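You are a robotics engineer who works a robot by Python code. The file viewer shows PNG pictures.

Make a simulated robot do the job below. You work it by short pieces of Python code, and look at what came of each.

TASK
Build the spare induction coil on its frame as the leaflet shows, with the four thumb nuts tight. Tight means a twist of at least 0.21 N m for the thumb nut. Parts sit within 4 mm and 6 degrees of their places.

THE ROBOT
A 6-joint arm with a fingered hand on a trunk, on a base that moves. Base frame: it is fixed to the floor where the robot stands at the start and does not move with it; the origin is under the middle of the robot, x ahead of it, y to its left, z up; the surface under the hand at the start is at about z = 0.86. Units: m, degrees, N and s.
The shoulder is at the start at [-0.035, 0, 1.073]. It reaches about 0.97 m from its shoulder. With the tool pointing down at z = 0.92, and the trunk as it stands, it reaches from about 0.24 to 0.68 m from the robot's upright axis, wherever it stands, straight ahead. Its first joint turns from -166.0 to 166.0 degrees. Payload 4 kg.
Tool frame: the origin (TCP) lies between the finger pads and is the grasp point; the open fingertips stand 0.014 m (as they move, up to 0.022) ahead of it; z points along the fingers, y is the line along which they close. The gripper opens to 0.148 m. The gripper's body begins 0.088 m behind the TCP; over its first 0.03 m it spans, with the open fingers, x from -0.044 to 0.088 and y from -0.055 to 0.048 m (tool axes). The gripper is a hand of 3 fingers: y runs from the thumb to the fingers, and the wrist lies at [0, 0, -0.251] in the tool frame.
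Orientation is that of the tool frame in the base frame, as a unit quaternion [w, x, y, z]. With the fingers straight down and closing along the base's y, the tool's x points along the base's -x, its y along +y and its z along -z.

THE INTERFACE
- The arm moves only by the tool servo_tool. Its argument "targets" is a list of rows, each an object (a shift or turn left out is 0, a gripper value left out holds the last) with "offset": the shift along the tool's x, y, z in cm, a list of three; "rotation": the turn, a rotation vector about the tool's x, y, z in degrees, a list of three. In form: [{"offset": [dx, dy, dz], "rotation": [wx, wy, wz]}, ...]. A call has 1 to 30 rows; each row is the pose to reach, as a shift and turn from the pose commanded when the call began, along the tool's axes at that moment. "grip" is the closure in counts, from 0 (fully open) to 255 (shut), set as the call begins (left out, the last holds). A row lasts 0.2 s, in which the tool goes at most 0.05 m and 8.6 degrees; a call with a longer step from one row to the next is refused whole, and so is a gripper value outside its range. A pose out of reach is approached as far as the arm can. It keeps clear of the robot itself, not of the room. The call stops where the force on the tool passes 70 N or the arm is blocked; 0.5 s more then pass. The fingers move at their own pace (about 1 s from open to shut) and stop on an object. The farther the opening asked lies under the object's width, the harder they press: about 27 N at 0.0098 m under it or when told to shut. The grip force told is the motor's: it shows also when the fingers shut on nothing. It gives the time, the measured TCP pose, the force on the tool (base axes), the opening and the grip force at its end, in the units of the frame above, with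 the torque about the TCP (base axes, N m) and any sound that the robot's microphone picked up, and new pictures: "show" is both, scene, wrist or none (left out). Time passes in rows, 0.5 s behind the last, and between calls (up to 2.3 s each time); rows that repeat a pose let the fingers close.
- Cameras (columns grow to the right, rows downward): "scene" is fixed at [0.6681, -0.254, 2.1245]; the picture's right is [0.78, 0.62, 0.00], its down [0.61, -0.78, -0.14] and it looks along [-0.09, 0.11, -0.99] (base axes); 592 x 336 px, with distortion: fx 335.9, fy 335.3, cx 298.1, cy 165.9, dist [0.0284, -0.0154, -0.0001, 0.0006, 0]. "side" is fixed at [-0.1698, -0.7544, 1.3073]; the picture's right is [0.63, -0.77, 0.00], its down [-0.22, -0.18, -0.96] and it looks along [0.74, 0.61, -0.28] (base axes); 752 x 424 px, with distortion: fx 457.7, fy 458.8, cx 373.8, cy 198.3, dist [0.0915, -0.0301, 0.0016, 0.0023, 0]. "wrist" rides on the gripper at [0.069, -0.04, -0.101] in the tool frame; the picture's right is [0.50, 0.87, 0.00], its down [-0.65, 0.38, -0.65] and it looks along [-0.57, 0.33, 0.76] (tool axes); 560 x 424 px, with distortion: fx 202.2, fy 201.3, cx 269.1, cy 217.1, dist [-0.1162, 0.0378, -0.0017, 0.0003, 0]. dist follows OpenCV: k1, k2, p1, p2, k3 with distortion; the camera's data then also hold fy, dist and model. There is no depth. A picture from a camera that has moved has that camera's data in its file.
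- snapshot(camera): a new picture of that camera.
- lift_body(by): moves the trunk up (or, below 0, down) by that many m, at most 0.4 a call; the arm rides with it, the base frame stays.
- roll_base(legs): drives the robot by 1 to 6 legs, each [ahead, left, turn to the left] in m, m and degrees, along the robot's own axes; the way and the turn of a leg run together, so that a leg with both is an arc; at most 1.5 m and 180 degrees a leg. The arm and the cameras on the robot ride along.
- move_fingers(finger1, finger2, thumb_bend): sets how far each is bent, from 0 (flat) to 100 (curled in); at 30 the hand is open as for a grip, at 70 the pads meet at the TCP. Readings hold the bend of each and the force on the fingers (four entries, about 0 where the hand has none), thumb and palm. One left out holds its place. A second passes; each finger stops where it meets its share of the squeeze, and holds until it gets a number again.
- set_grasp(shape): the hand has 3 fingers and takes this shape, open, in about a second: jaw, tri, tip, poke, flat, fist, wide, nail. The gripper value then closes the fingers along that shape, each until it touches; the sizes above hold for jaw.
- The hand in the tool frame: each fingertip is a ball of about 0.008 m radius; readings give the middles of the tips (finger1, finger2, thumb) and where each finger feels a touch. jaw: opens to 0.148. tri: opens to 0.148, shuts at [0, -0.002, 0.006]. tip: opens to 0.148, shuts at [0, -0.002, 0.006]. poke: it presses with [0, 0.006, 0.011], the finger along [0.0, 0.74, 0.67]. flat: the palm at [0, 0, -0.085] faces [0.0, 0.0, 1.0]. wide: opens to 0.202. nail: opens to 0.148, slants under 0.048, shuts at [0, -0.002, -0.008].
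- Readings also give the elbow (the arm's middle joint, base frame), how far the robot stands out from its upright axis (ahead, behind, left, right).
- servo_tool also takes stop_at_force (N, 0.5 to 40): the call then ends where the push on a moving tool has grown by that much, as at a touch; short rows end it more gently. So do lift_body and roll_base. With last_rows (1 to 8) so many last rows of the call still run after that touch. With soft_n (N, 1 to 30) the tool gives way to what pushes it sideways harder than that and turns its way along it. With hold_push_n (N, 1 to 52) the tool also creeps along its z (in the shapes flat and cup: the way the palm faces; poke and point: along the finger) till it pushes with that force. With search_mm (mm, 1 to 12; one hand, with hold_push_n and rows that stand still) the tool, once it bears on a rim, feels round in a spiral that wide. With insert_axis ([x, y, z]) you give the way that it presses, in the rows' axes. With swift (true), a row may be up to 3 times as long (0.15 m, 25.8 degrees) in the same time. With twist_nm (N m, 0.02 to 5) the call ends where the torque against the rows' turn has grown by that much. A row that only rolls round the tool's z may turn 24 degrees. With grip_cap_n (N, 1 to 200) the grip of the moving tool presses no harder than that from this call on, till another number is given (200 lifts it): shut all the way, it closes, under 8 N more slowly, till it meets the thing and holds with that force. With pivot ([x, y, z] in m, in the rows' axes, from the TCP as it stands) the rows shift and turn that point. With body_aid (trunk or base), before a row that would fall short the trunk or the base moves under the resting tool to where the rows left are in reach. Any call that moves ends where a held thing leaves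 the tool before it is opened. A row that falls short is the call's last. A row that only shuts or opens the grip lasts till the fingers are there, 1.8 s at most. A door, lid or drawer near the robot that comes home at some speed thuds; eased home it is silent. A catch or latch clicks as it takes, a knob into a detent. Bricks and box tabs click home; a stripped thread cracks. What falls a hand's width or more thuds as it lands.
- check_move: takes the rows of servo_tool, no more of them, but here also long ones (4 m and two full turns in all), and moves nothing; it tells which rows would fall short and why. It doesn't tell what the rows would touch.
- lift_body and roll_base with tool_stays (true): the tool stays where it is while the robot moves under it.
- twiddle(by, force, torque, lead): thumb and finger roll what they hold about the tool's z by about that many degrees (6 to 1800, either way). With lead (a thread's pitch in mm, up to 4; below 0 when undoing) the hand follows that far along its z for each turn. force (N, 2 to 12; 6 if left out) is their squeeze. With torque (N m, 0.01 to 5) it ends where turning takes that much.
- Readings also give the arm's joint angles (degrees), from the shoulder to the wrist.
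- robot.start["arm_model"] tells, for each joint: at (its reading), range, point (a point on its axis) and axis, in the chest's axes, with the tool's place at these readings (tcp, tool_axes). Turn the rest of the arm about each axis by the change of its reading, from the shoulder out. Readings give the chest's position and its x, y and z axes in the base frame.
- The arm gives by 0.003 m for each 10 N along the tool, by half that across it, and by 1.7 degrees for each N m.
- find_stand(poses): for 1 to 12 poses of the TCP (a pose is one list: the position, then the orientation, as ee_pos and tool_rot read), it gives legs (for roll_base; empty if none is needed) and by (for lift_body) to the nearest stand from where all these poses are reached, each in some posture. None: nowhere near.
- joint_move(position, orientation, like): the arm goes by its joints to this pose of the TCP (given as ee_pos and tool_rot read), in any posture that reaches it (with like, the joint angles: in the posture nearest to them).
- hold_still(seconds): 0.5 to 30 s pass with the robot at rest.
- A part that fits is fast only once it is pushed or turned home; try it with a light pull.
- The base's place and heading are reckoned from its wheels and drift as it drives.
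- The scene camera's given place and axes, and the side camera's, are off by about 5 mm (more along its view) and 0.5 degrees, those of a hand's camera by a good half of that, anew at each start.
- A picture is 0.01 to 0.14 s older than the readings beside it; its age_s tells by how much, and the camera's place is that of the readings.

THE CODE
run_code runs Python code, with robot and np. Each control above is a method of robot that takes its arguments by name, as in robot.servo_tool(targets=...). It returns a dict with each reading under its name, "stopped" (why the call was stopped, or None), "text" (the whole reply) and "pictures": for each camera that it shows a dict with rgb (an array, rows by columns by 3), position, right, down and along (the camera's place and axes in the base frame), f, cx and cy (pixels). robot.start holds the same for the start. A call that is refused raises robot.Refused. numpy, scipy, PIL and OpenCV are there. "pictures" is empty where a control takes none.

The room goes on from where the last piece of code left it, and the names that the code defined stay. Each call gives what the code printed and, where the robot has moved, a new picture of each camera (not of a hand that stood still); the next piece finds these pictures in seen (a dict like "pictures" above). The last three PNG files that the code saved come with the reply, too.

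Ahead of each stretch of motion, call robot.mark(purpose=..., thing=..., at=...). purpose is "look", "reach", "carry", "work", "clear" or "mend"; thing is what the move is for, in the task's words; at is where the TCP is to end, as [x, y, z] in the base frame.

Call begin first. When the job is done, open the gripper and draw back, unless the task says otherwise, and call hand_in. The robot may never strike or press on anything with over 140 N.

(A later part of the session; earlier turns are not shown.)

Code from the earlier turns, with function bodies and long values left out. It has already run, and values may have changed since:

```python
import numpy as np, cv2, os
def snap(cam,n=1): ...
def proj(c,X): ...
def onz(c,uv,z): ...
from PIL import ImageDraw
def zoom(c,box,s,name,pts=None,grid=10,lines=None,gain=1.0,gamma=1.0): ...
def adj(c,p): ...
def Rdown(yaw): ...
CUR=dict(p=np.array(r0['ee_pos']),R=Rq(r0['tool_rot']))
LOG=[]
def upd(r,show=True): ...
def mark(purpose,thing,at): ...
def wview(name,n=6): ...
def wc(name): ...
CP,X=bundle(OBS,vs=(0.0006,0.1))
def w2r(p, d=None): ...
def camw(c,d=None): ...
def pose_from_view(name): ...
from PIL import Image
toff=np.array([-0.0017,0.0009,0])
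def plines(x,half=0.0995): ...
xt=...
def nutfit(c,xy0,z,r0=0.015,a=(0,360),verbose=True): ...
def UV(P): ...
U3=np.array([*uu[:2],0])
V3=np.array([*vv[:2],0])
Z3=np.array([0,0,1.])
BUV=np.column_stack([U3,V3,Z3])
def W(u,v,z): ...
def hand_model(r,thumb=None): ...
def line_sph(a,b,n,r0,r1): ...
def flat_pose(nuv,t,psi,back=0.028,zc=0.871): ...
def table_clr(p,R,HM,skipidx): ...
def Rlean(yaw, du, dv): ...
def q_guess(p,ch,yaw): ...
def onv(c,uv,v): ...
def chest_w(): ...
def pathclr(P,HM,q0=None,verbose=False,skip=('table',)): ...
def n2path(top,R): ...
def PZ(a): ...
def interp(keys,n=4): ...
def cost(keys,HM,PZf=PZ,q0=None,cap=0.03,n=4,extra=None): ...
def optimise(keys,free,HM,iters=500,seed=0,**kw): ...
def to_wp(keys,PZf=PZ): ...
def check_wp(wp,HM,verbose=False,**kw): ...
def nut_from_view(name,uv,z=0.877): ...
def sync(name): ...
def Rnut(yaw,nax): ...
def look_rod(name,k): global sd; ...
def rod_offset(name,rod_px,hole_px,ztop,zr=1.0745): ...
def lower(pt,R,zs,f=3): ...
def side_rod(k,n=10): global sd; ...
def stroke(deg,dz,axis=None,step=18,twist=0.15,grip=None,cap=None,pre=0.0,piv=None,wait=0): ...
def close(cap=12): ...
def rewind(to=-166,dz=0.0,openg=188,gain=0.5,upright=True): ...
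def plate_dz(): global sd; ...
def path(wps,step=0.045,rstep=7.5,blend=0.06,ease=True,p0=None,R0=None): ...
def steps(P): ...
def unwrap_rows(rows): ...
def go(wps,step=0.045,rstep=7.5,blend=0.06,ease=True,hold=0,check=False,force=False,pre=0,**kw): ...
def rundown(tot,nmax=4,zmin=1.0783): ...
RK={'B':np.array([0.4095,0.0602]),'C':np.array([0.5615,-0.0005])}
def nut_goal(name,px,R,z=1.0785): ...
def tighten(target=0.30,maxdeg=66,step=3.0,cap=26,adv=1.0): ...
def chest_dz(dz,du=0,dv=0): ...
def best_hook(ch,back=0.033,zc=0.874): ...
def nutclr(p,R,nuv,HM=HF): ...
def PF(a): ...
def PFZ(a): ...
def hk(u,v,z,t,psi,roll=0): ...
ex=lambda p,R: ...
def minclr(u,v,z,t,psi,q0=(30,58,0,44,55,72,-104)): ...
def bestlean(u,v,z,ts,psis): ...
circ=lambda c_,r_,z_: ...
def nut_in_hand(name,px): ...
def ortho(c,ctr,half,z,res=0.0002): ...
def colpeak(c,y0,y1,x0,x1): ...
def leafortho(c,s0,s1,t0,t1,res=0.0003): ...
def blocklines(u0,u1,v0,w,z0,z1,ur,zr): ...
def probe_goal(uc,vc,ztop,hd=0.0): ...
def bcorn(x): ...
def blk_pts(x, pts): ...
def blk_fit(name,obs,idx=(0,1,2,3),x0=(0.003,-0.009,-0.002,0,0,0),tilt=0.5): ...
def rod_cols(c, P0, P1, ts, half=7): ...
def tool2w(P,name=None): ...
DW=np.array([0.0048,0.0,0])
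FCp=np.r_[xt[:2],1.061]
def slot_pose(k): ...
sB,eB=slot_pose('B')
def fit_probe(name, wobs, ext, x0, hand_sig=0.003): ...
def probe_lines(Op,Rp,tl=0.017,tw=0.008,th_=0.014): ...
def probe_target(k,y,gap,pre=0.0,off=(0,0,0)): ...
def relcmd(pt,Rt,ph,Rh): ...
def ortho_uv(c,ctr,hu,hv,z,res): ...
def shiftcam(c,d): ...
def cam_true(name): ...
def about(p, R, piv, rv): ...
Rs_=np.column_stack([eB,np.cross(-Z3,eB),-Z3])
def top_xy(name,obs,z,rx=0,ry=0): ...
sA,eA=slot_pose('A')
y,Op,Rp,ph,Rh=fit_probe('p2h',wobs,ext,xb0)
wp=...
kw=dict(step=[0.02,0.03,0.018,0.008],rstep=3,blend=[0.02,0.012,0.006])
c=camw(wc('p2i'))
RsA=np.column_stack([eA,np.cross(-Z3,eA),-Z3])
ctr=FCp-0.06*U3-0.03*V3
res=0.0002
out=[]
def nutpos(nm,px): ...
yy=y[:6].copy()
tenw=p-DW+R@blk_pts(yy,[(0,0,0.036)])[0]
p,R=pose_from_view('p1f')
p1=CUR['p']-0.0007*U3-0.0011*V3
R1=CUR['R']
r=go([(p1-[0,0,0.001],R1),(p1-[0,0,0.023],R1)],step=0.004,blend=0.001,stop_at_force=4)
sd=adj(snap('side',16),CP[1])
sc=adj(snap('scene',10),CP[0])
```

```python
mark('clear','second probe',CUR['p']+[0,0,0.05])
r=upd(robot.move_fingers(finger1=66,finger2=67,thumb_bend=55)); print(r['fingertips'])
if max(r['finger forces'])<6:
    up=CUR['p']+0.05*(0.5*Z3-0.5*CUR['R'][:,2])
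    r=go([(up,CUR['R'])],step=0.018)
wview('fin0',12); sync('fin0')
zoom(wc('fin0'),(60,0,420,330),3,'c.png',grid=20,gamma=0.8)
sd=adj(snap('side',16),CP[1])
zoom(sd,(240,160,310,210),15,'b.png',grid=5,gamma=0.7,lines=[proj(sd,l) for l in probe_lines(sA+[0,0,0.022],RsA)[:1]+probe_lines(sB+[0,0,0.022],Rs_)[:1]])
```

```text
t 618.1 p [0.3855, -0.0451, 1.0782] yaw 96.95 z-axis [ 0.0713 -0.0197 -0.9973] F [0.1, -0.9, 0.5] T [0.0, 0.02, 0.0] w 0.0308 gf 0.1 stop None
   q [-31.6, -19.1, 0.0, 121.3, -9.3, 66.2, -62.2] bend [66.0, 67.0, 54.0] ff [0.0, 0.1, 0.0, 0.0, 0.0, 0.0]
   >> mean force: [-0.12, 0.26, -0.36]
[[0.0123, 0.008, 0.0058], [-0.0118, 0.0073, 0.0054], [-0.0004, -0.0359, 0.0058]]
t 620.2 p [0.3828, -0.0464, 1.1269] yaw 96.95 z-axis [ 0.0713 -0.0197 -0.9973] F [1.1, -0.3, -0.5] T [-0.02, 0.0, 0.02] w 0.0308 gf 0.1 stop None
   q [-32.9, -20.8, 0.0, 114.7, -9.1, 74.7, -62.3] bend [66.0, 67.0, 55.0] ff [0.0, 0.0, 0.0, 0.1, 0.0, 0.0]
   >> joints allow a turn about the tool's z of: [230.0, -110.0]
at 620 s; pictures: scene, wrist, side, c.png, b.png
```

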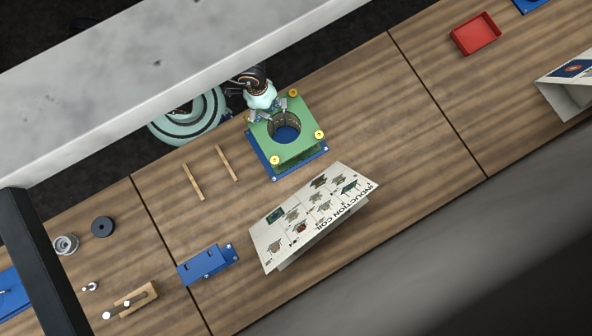

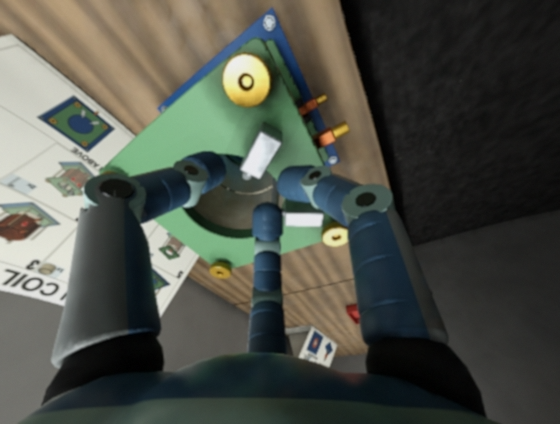

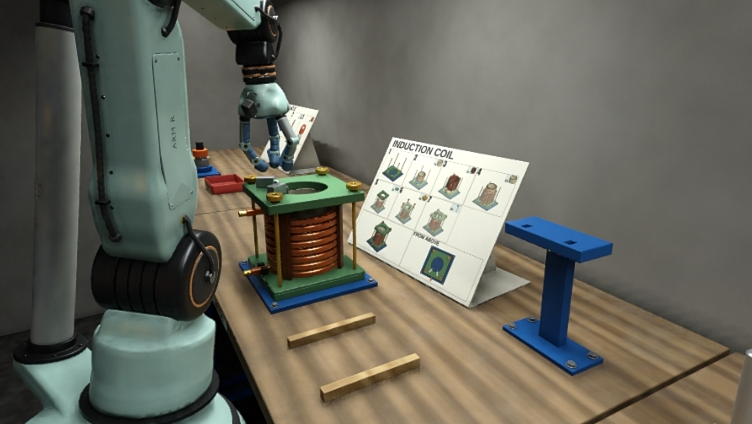

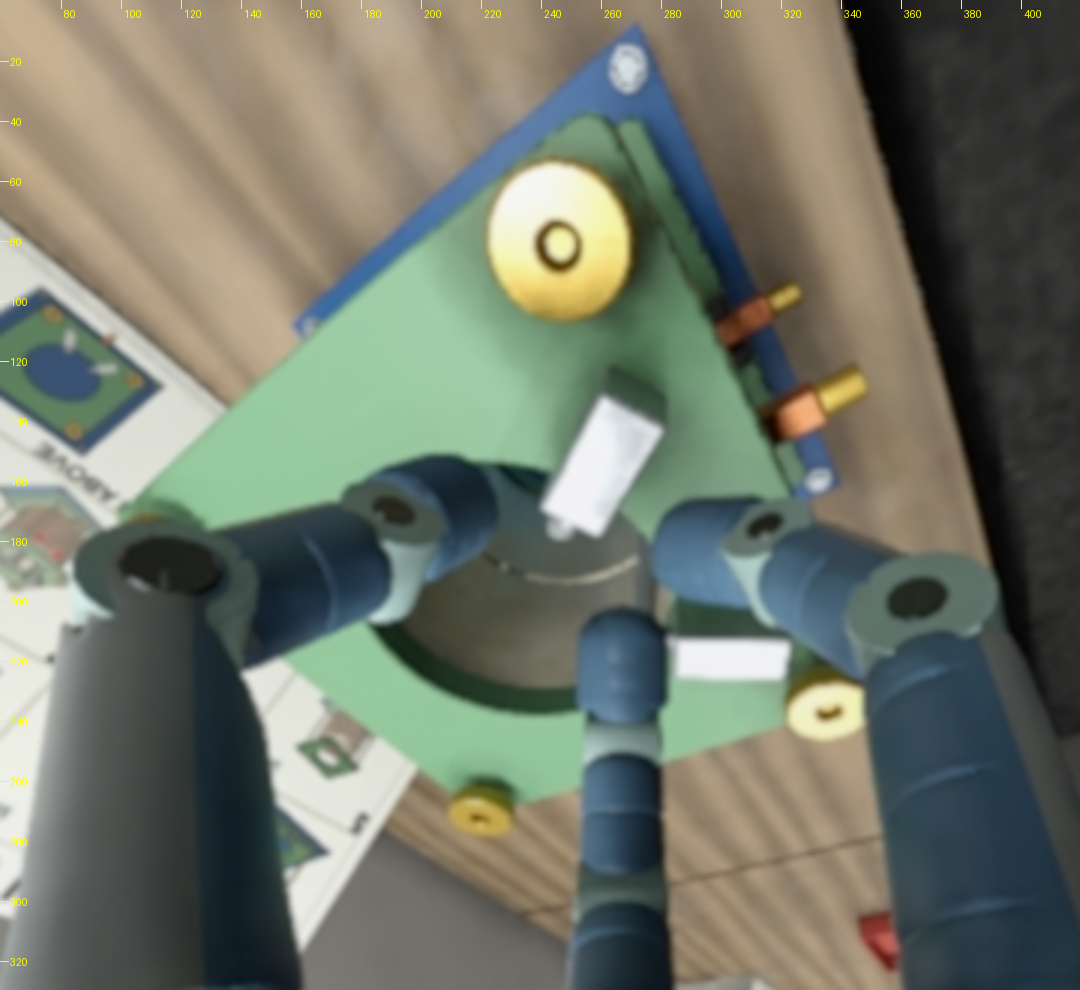

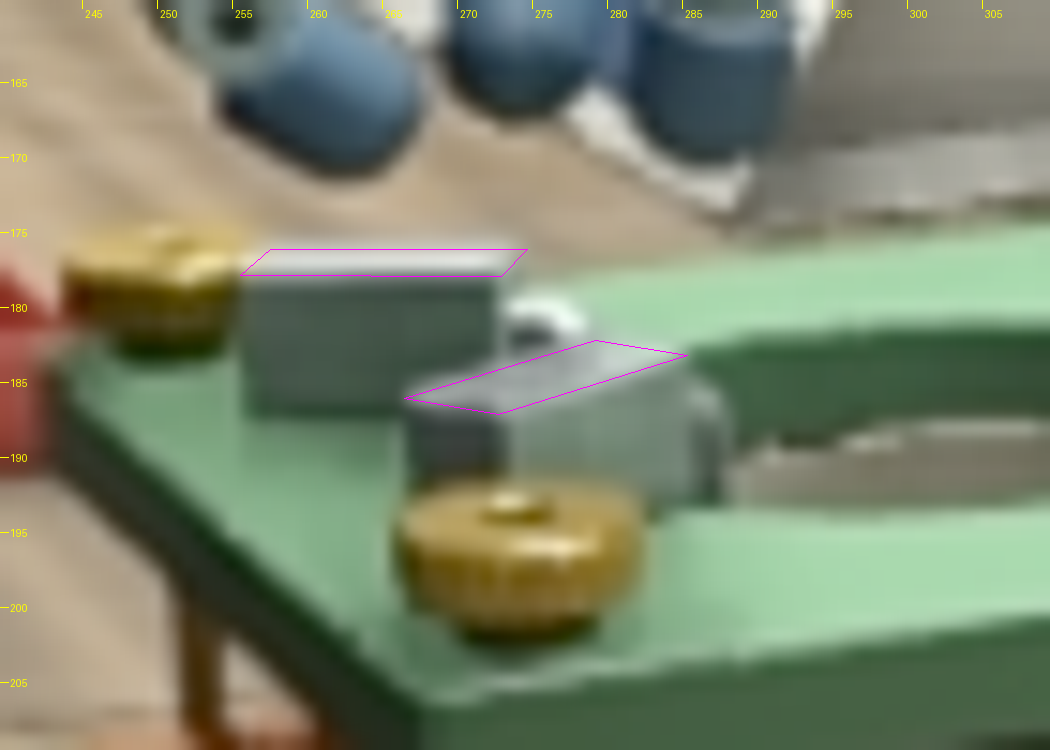

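```python
def blockclr(p,R,HM_):
    Hc=HM_[0]@R.T+p; o=[]
    for s_,e_2 in((sA,eA),(sB,eB)):
        L_=(Hc-(s_+[0,0,0.011]))@np.column_stack([e_2,np.cross(Z3,e_2),Z3]); o.append((np.linalg.norm(np.maximum(np.abs(L_+[0.007,0,0])-[0.025,0.008,0.0115],0),axis=1)-HM_[1]).min())
    return min(o)
pAw=np.r_[X['At'][:2],1.0785]
for yaw in range(100,10,-10): print(yaw,'open %.4f closed %.4f'%(blockclr(pAw,Rdown(yaw),hand_model(0.028)),blockclr(pAw,Rdown(yaw),hand_model(0.019))))
xn=nutpos('fin0',(246,81)); print(xn,CUR['p'])
```

```text
100 open -0.0072 closed -0.0040
90 open -0.0015 closed 0.0003
80 open 0.0050 closed 0.0060
70 open 0.0117 closed 0.0118
60 open 0.0185 closed 0.0173
50 open 0.0184 closed 0.0169
40 open 0.0121 closed 0.0119
30 open 0.0053 closed 0.0063
20 open -0.0012 closed 0.0005
[ 0.3422 -0.0933  0.0148] [ 0.3834 -0.0458  1.1274]
at 620 s; pictures: none, as the robot has not moved
```

```python
RA=Rdown(70); pg=np.array([xn[0],xn[1],1.0732])+DW-RA@(np.array([0,0,0.006])-toff); print(pg,RK['A'])
mark('reach','first thumb nut',pg)
r=go([(pg+[0,0,0.034],Rdown(73)),(pg+[0,0,0.018],RA)],step=[0.03,0.012],rstep=8,blend=0.012,grip=182)
wview('A3',8); sync('A3')
c=camw(wc('A3')); zoom(c,(190,100,350,260),6,'c.png',grid=10,gamma=0.9)
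```

```text
[ 0.3489 -0.093   1.0792] [ 0.3494 -0.0937]
t 621.7 p [0.3502, -0.0931, 1.0972] yaw 70.19 z-axis [-0.0026  0.0086 -1.    ] F [-0.9, -0.5, 0.1] T [0.01, 0.01, 0.0] w 0.0412 gf 0.1 stop None
   q [-22.2, -26.2, 0.0, 123.6, -3.7, 73.0, -47.2] bend [58.0, 59.0, 59.0] ff [0.0, 0.0, 0.1, 0.0, 0.1, 0.0]
   >> joints allow a turn about the tool's z of: [220.0, -120.0]
at 622 s; pictures: scene, wrist, side, c.png
```

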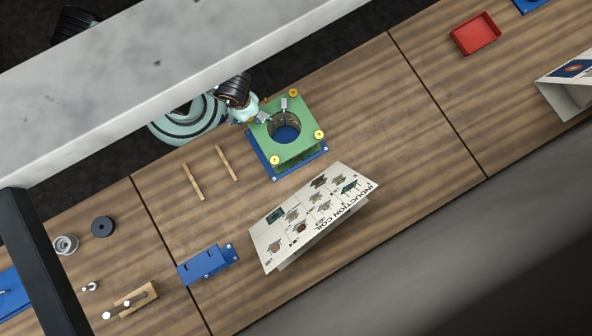

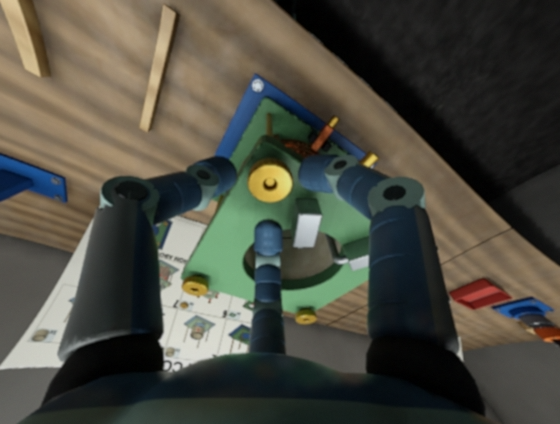

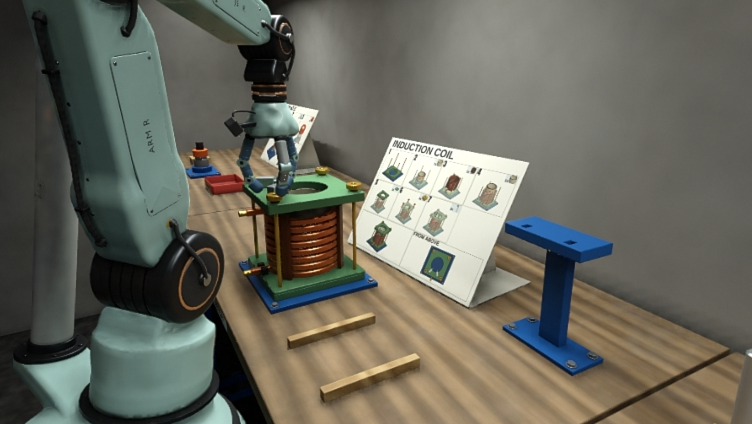

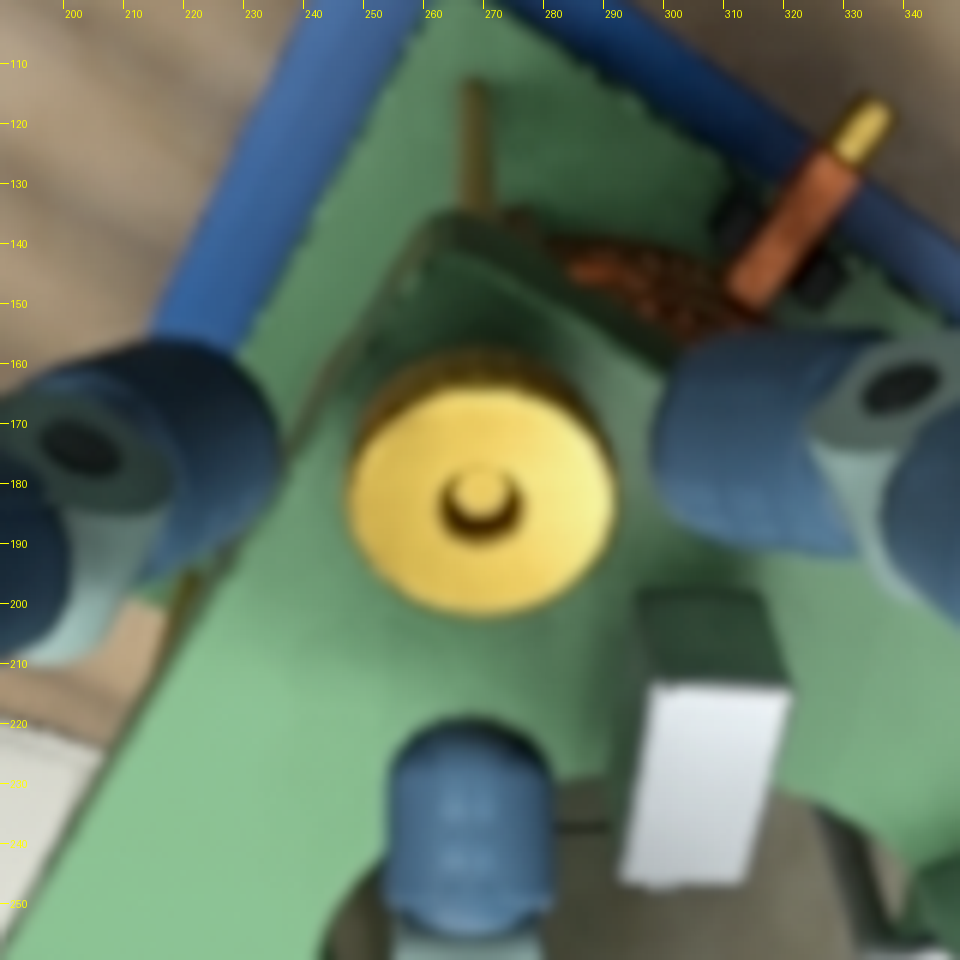

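```python
pg=nut_goal('A3',(269.7,183.8),RA,z=1.079)
assert np.linalg.norm((pg-CUR['p'])[:2])<0.006
mark('reach','first thumb nut',pg)
r=go([(pg+[0,0,0.009],RA),(pg,RA)],step=0.01,blend=0.004,stop_at_force=4)
r=close(26)
if r['finger_force']<15: r=close(26)
mark('work','first thumb nut',CUR['p'])
r,d=tighten(0.35,maxdeg=32,step=2.0,adv=0)
```

```text
[ 0.3457 -0.0967  1.077 ] 0.01480225170175081 [ 0.3494 -0.0917  1.079 ] [ 0.3493 -0.094   1.0973]
t 622.9 p [0.3495, -0.0914, 1.0795] yaw 69.85 z-axis [ 0.0036 -0.0027 -1.    ] F [0.1, -0.1, 0.2] T [-0.01, 0.01, 0.05] w 0.0412 gf 0.0 stop None
   q [-23.0, -25.6, 0.0, 126.1, -4.5, 69.8, -45.4] bend [58.0, 59.0, 59.0] ff [0.1, 0.0, 0.0, 0.0, 0.0, 0.0]
   >> joints allow a turn about the tool's z of: [210.0, -120.0]
t 624.9 p [0.3498, -0.0901, 1.079] yaw 69.96 z-axis [ 0.0036 -0.0027 -1.    ] F [0.8, -0.8, -0.4] T [0.03, -0.03, 0.06] w 0.0235 gf 26.4 stop None
   q [-23.0, -25.6, 0.0, 126.2, -4.5, 69.7, -45.6] bend [65.0, 65.0, 63.0] ff [22.9, 21.8, 0.0, 0.0, 25.2, 0.1]
   >> mean force: [0.41, 0.0, 0.33]
   >> touch: [[0.012, 0.007, 0.0059], [-0.0122, 0.0065, 0.0062], [0.0006, -0.0147, 0.0051]]
   >> joints allow a turn about the tool's z of: [210.0, -120.0]
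   tact (array([ 0.0001, -0.0001]), np.float64(0.01857957160134708))
t 629.5 p [0.3495, -0.0931, 1.0785] yaw 38.30 z-axis [ 0.0037 -0.0062 -1.    ] F [3.7, -9.4, 0.0] T [0.03, -0.03, 0.3] w 0.0241 gf 26.2 stop None
   q [-23.1, -25.5, 0.0, 126.1, -4.8, 69.8, -13.8] bend [64.0, 66.0, 63.0] ff [27.9, 21.0, 0.0, 0.0, 29.3, 0.1]
   >> touch: [[0.0146, 0.0061, 0.0056], [-0.0095, 0.0065, 0.0047], [0.0026, -0.0146, 0.0053]]
   >> joints allow a turn about the tool's z of: [180.0, -160.0]
   turned 31.8 torque [0.03, -0.03, 0.3] {}
at 629 s; pictures: scene, wrist, side
```

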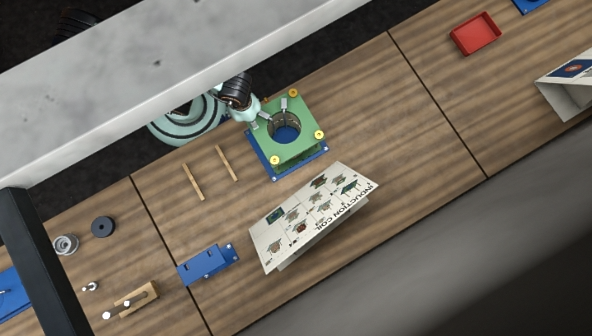

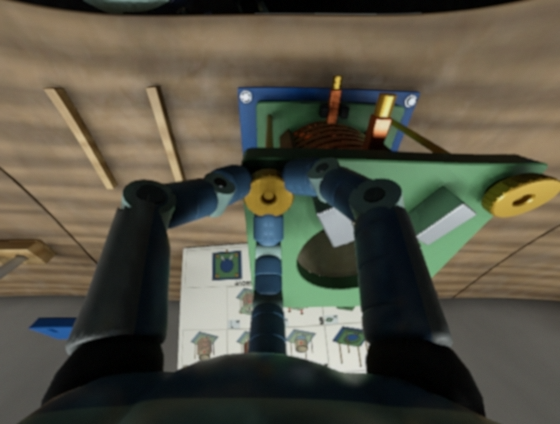

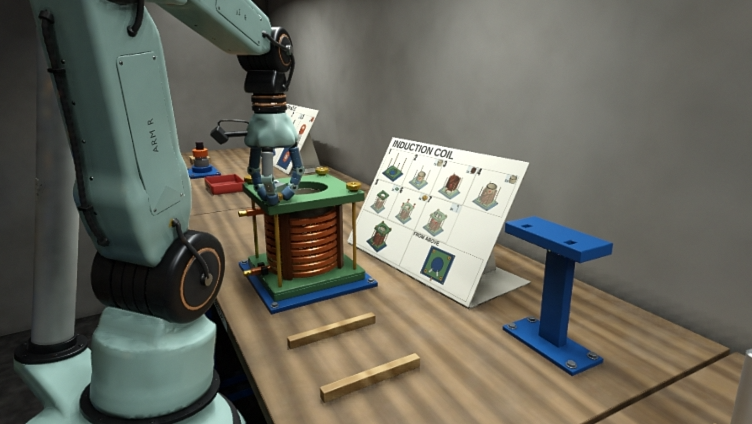

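```python
pE=w2r(W(0.40,-0.14,1.19)); R=CUR['R']
mark('clear','induction coil',pE)
r=go([(CUR['p']+[0,0,0.05],Rdown(42))],step=0.018,pre=1,grip=182)
r=go([(w2r(W(0.365,-0.02,1.165)),Rdown(46)),(pE,Rdown(52))],step=0.04,blend=0.04,grip=0)
sc=adj(snap('scene',16),CP[0]); sd=adj(snap('side',16),CP[1]); wview('fin1',10)
pl=probe_lines(sA+[0,0,0.022],RsA); pb=probe_lines(sB+[0,0,0.022],Rs_)
zoom(sc,(235,80,335,185),9,'a.png',grid=10,gamma=0.8,lines=[proj(sc,l) for l in pl[:1]+pl[-1:]+pb[:1]+pb[-1:]])
zoom(sd,(225,155,390,320),6,'b.png',grid=10,gamma=0.75)
```

```text
t 633.2 p [0.3498, -0.0898, 1.1292] yaw 41.43 z-axis [ 0.0026  0.001  -1.    ] F [0.0, 0.1, -0.1] T [0.02, 0.02, -0.02] w 0.0448 gf 0.0 stop None
   q [-24.0, -26.8, 0.0, 118.8, -4.3, 78.4, -16.8] bend [59.0, 58.0, 58.0] ff [0.0, 0.0, 0.1, 0.0, 0.0, 0.0]
   >> joints allow a turn about the tool's z of: [190.0, -150.0]
t 635.0 p [0.322, -0.273, 1.1913] yaw 52.08 z-axis [-0.005   0.0038 -1.    ] F [-0.6, 0.4, 0.2] T [-0.03, -0.01, 0.0] w 0.1472 gf 0.1 stop None
   q [31.8, -29.6, 0.0, 111.0, 5.4, 90.1, -83.4] bend [30.0, 30.0, 30.0] ff [0.0, 0.0, 0.0, 0.0, 0.0, 0.0]
   >> joints allow a turn about the tool's z of: [250.0, -90.0]
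at 635 s; pictures: scene, wrist, side, a.png, b.png
```

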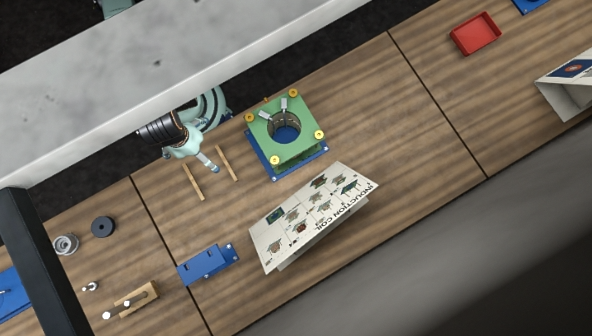

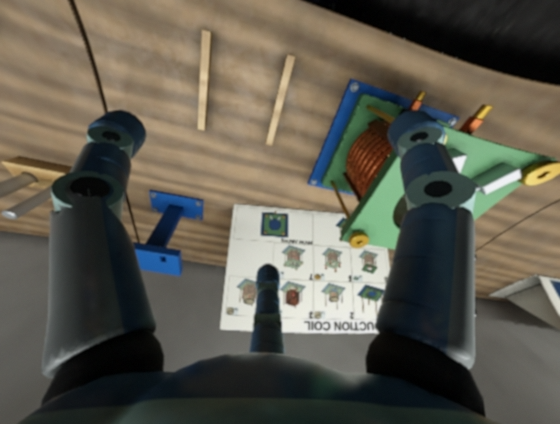

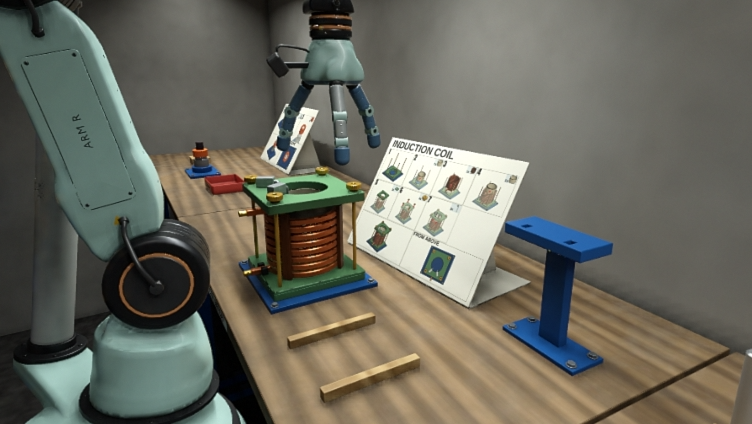

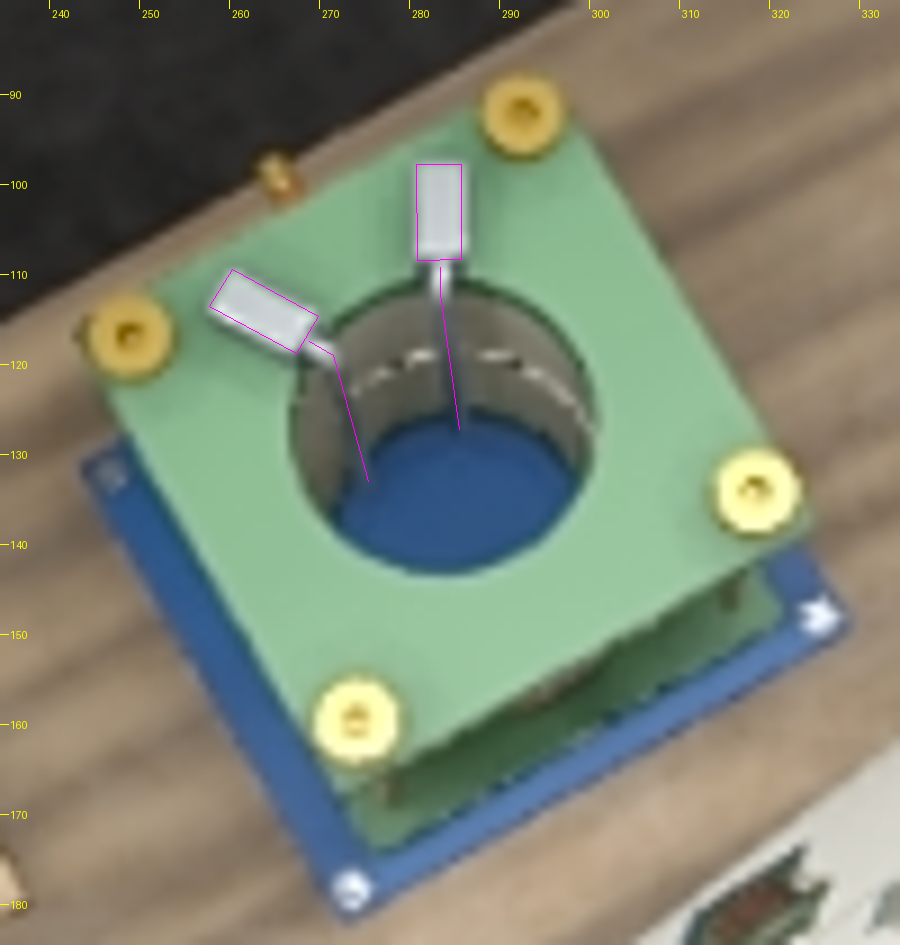

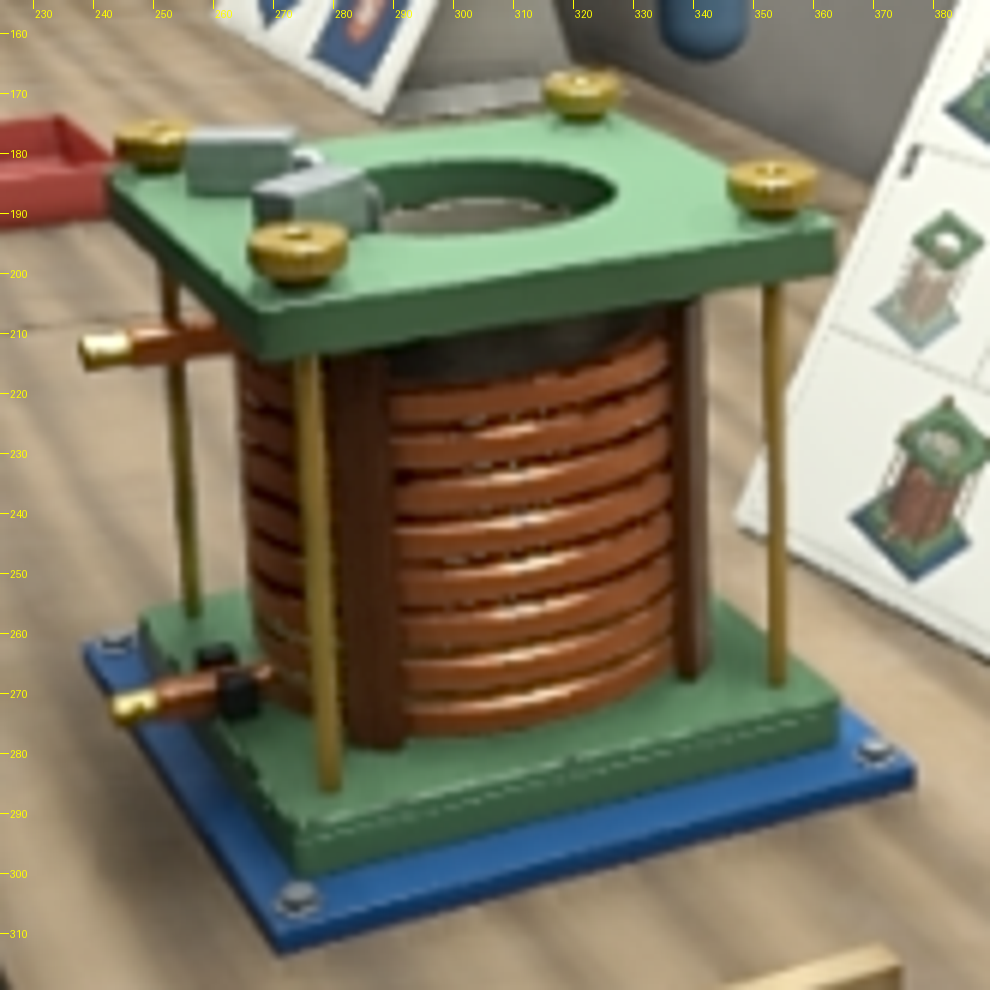

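```python
s0=robot.start['pictures']['scene']['rgb']; s1=sc['rgb']
Image.fromarray(np.vstack([s0,s1])).resize((1184,1344),Image.BICUBIC).save('a.png')
Image.fromarray(np.vstack([robot.start['pictures']['side']['rgb'],sd['rgb']])).resize((1128,1272),Image.BICUBIC).save('b.png')
plate_dz()
print([ (l['time'],k,v) for l in LOG for k,v in l.items() if ('sound' in k or 'heard' in k) and v])
print('largest force read',max((np.linalg.norm(l['ft_force']),l['time']) for l in LOG))
```

```text
plate dz at A,B,C,D mm [0.21 0.32 0.3  0.19]
[(36.2, 'heard', 'thud')]
largest force read (np.float64(17.208428167616006), 66.0)
at 635 s; pictures: a.png, b.png
```

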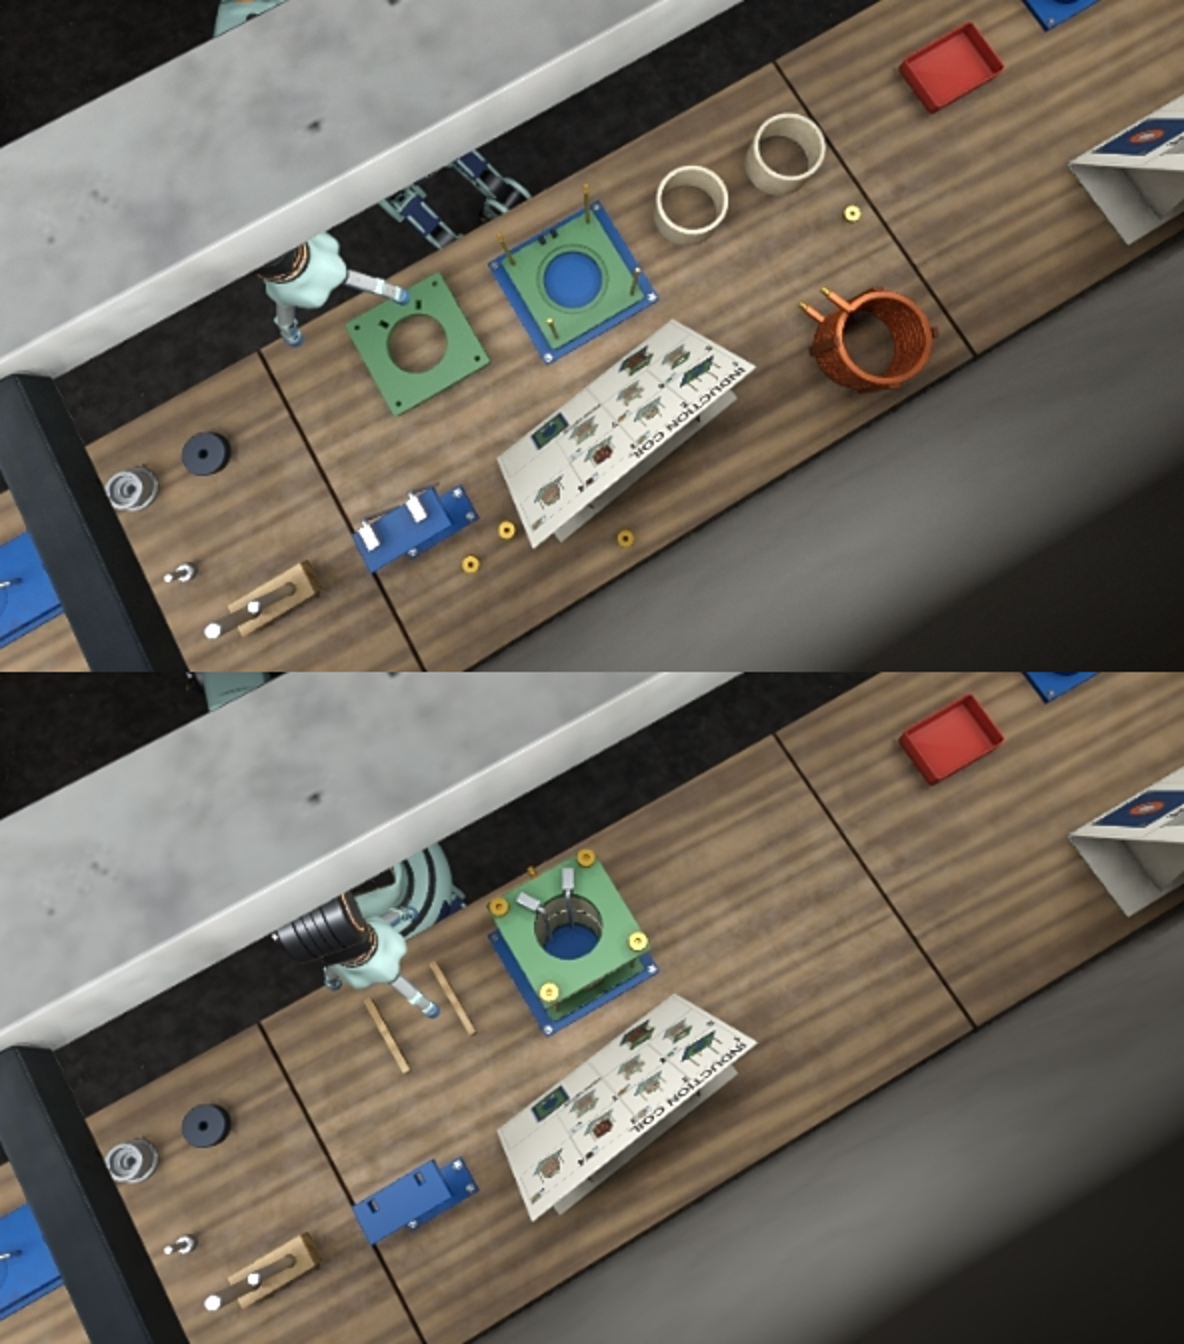

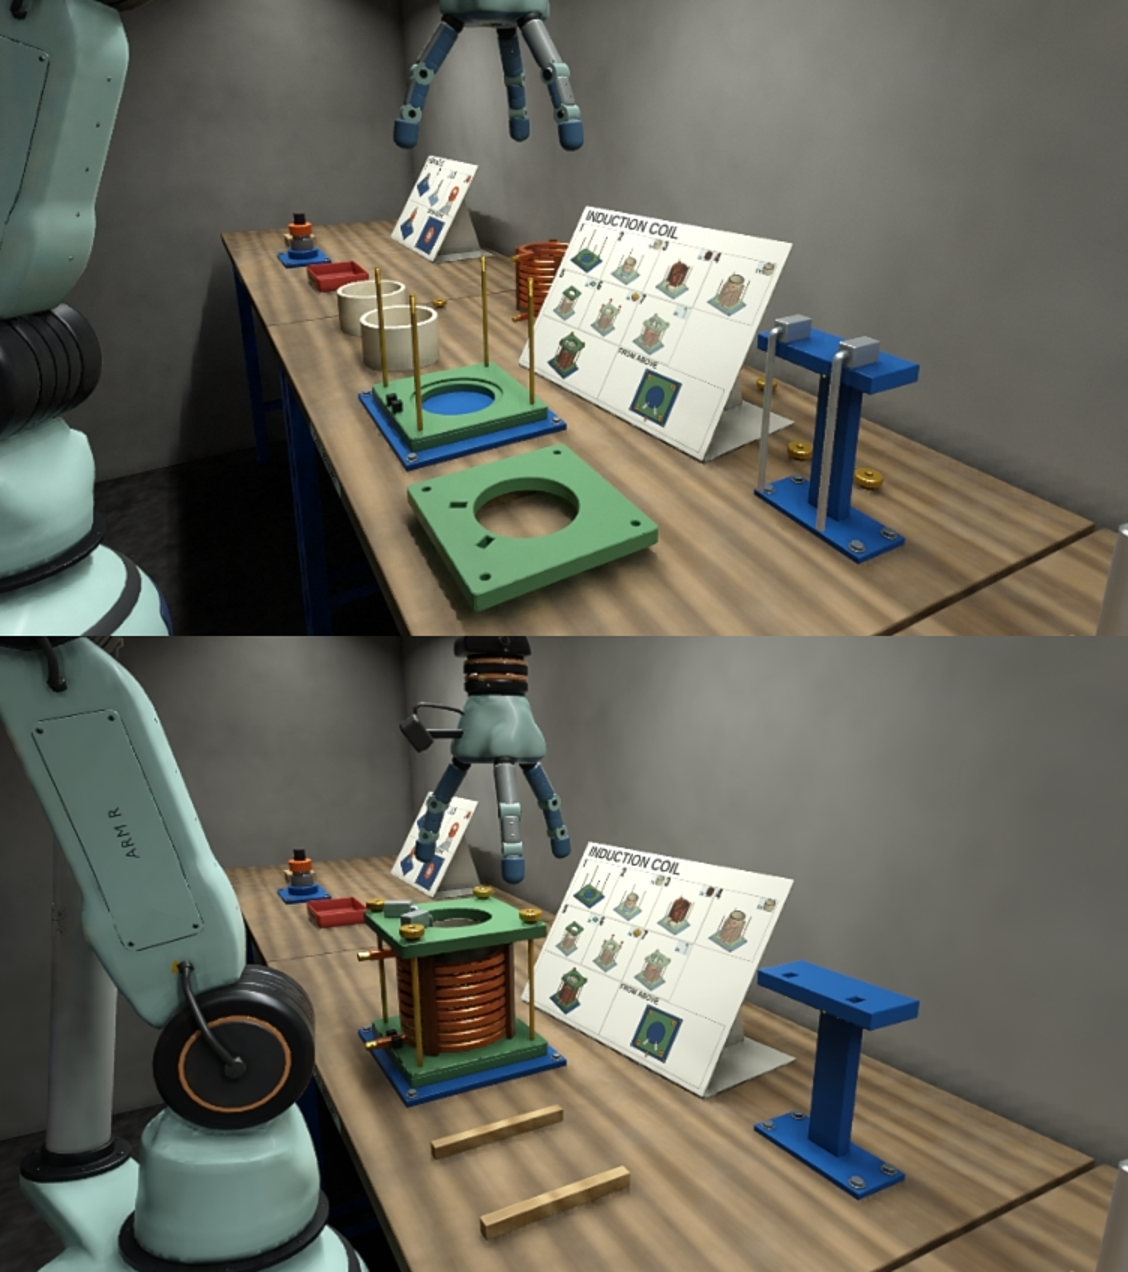

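Request:
hand_in()

```text
Handed in.
```

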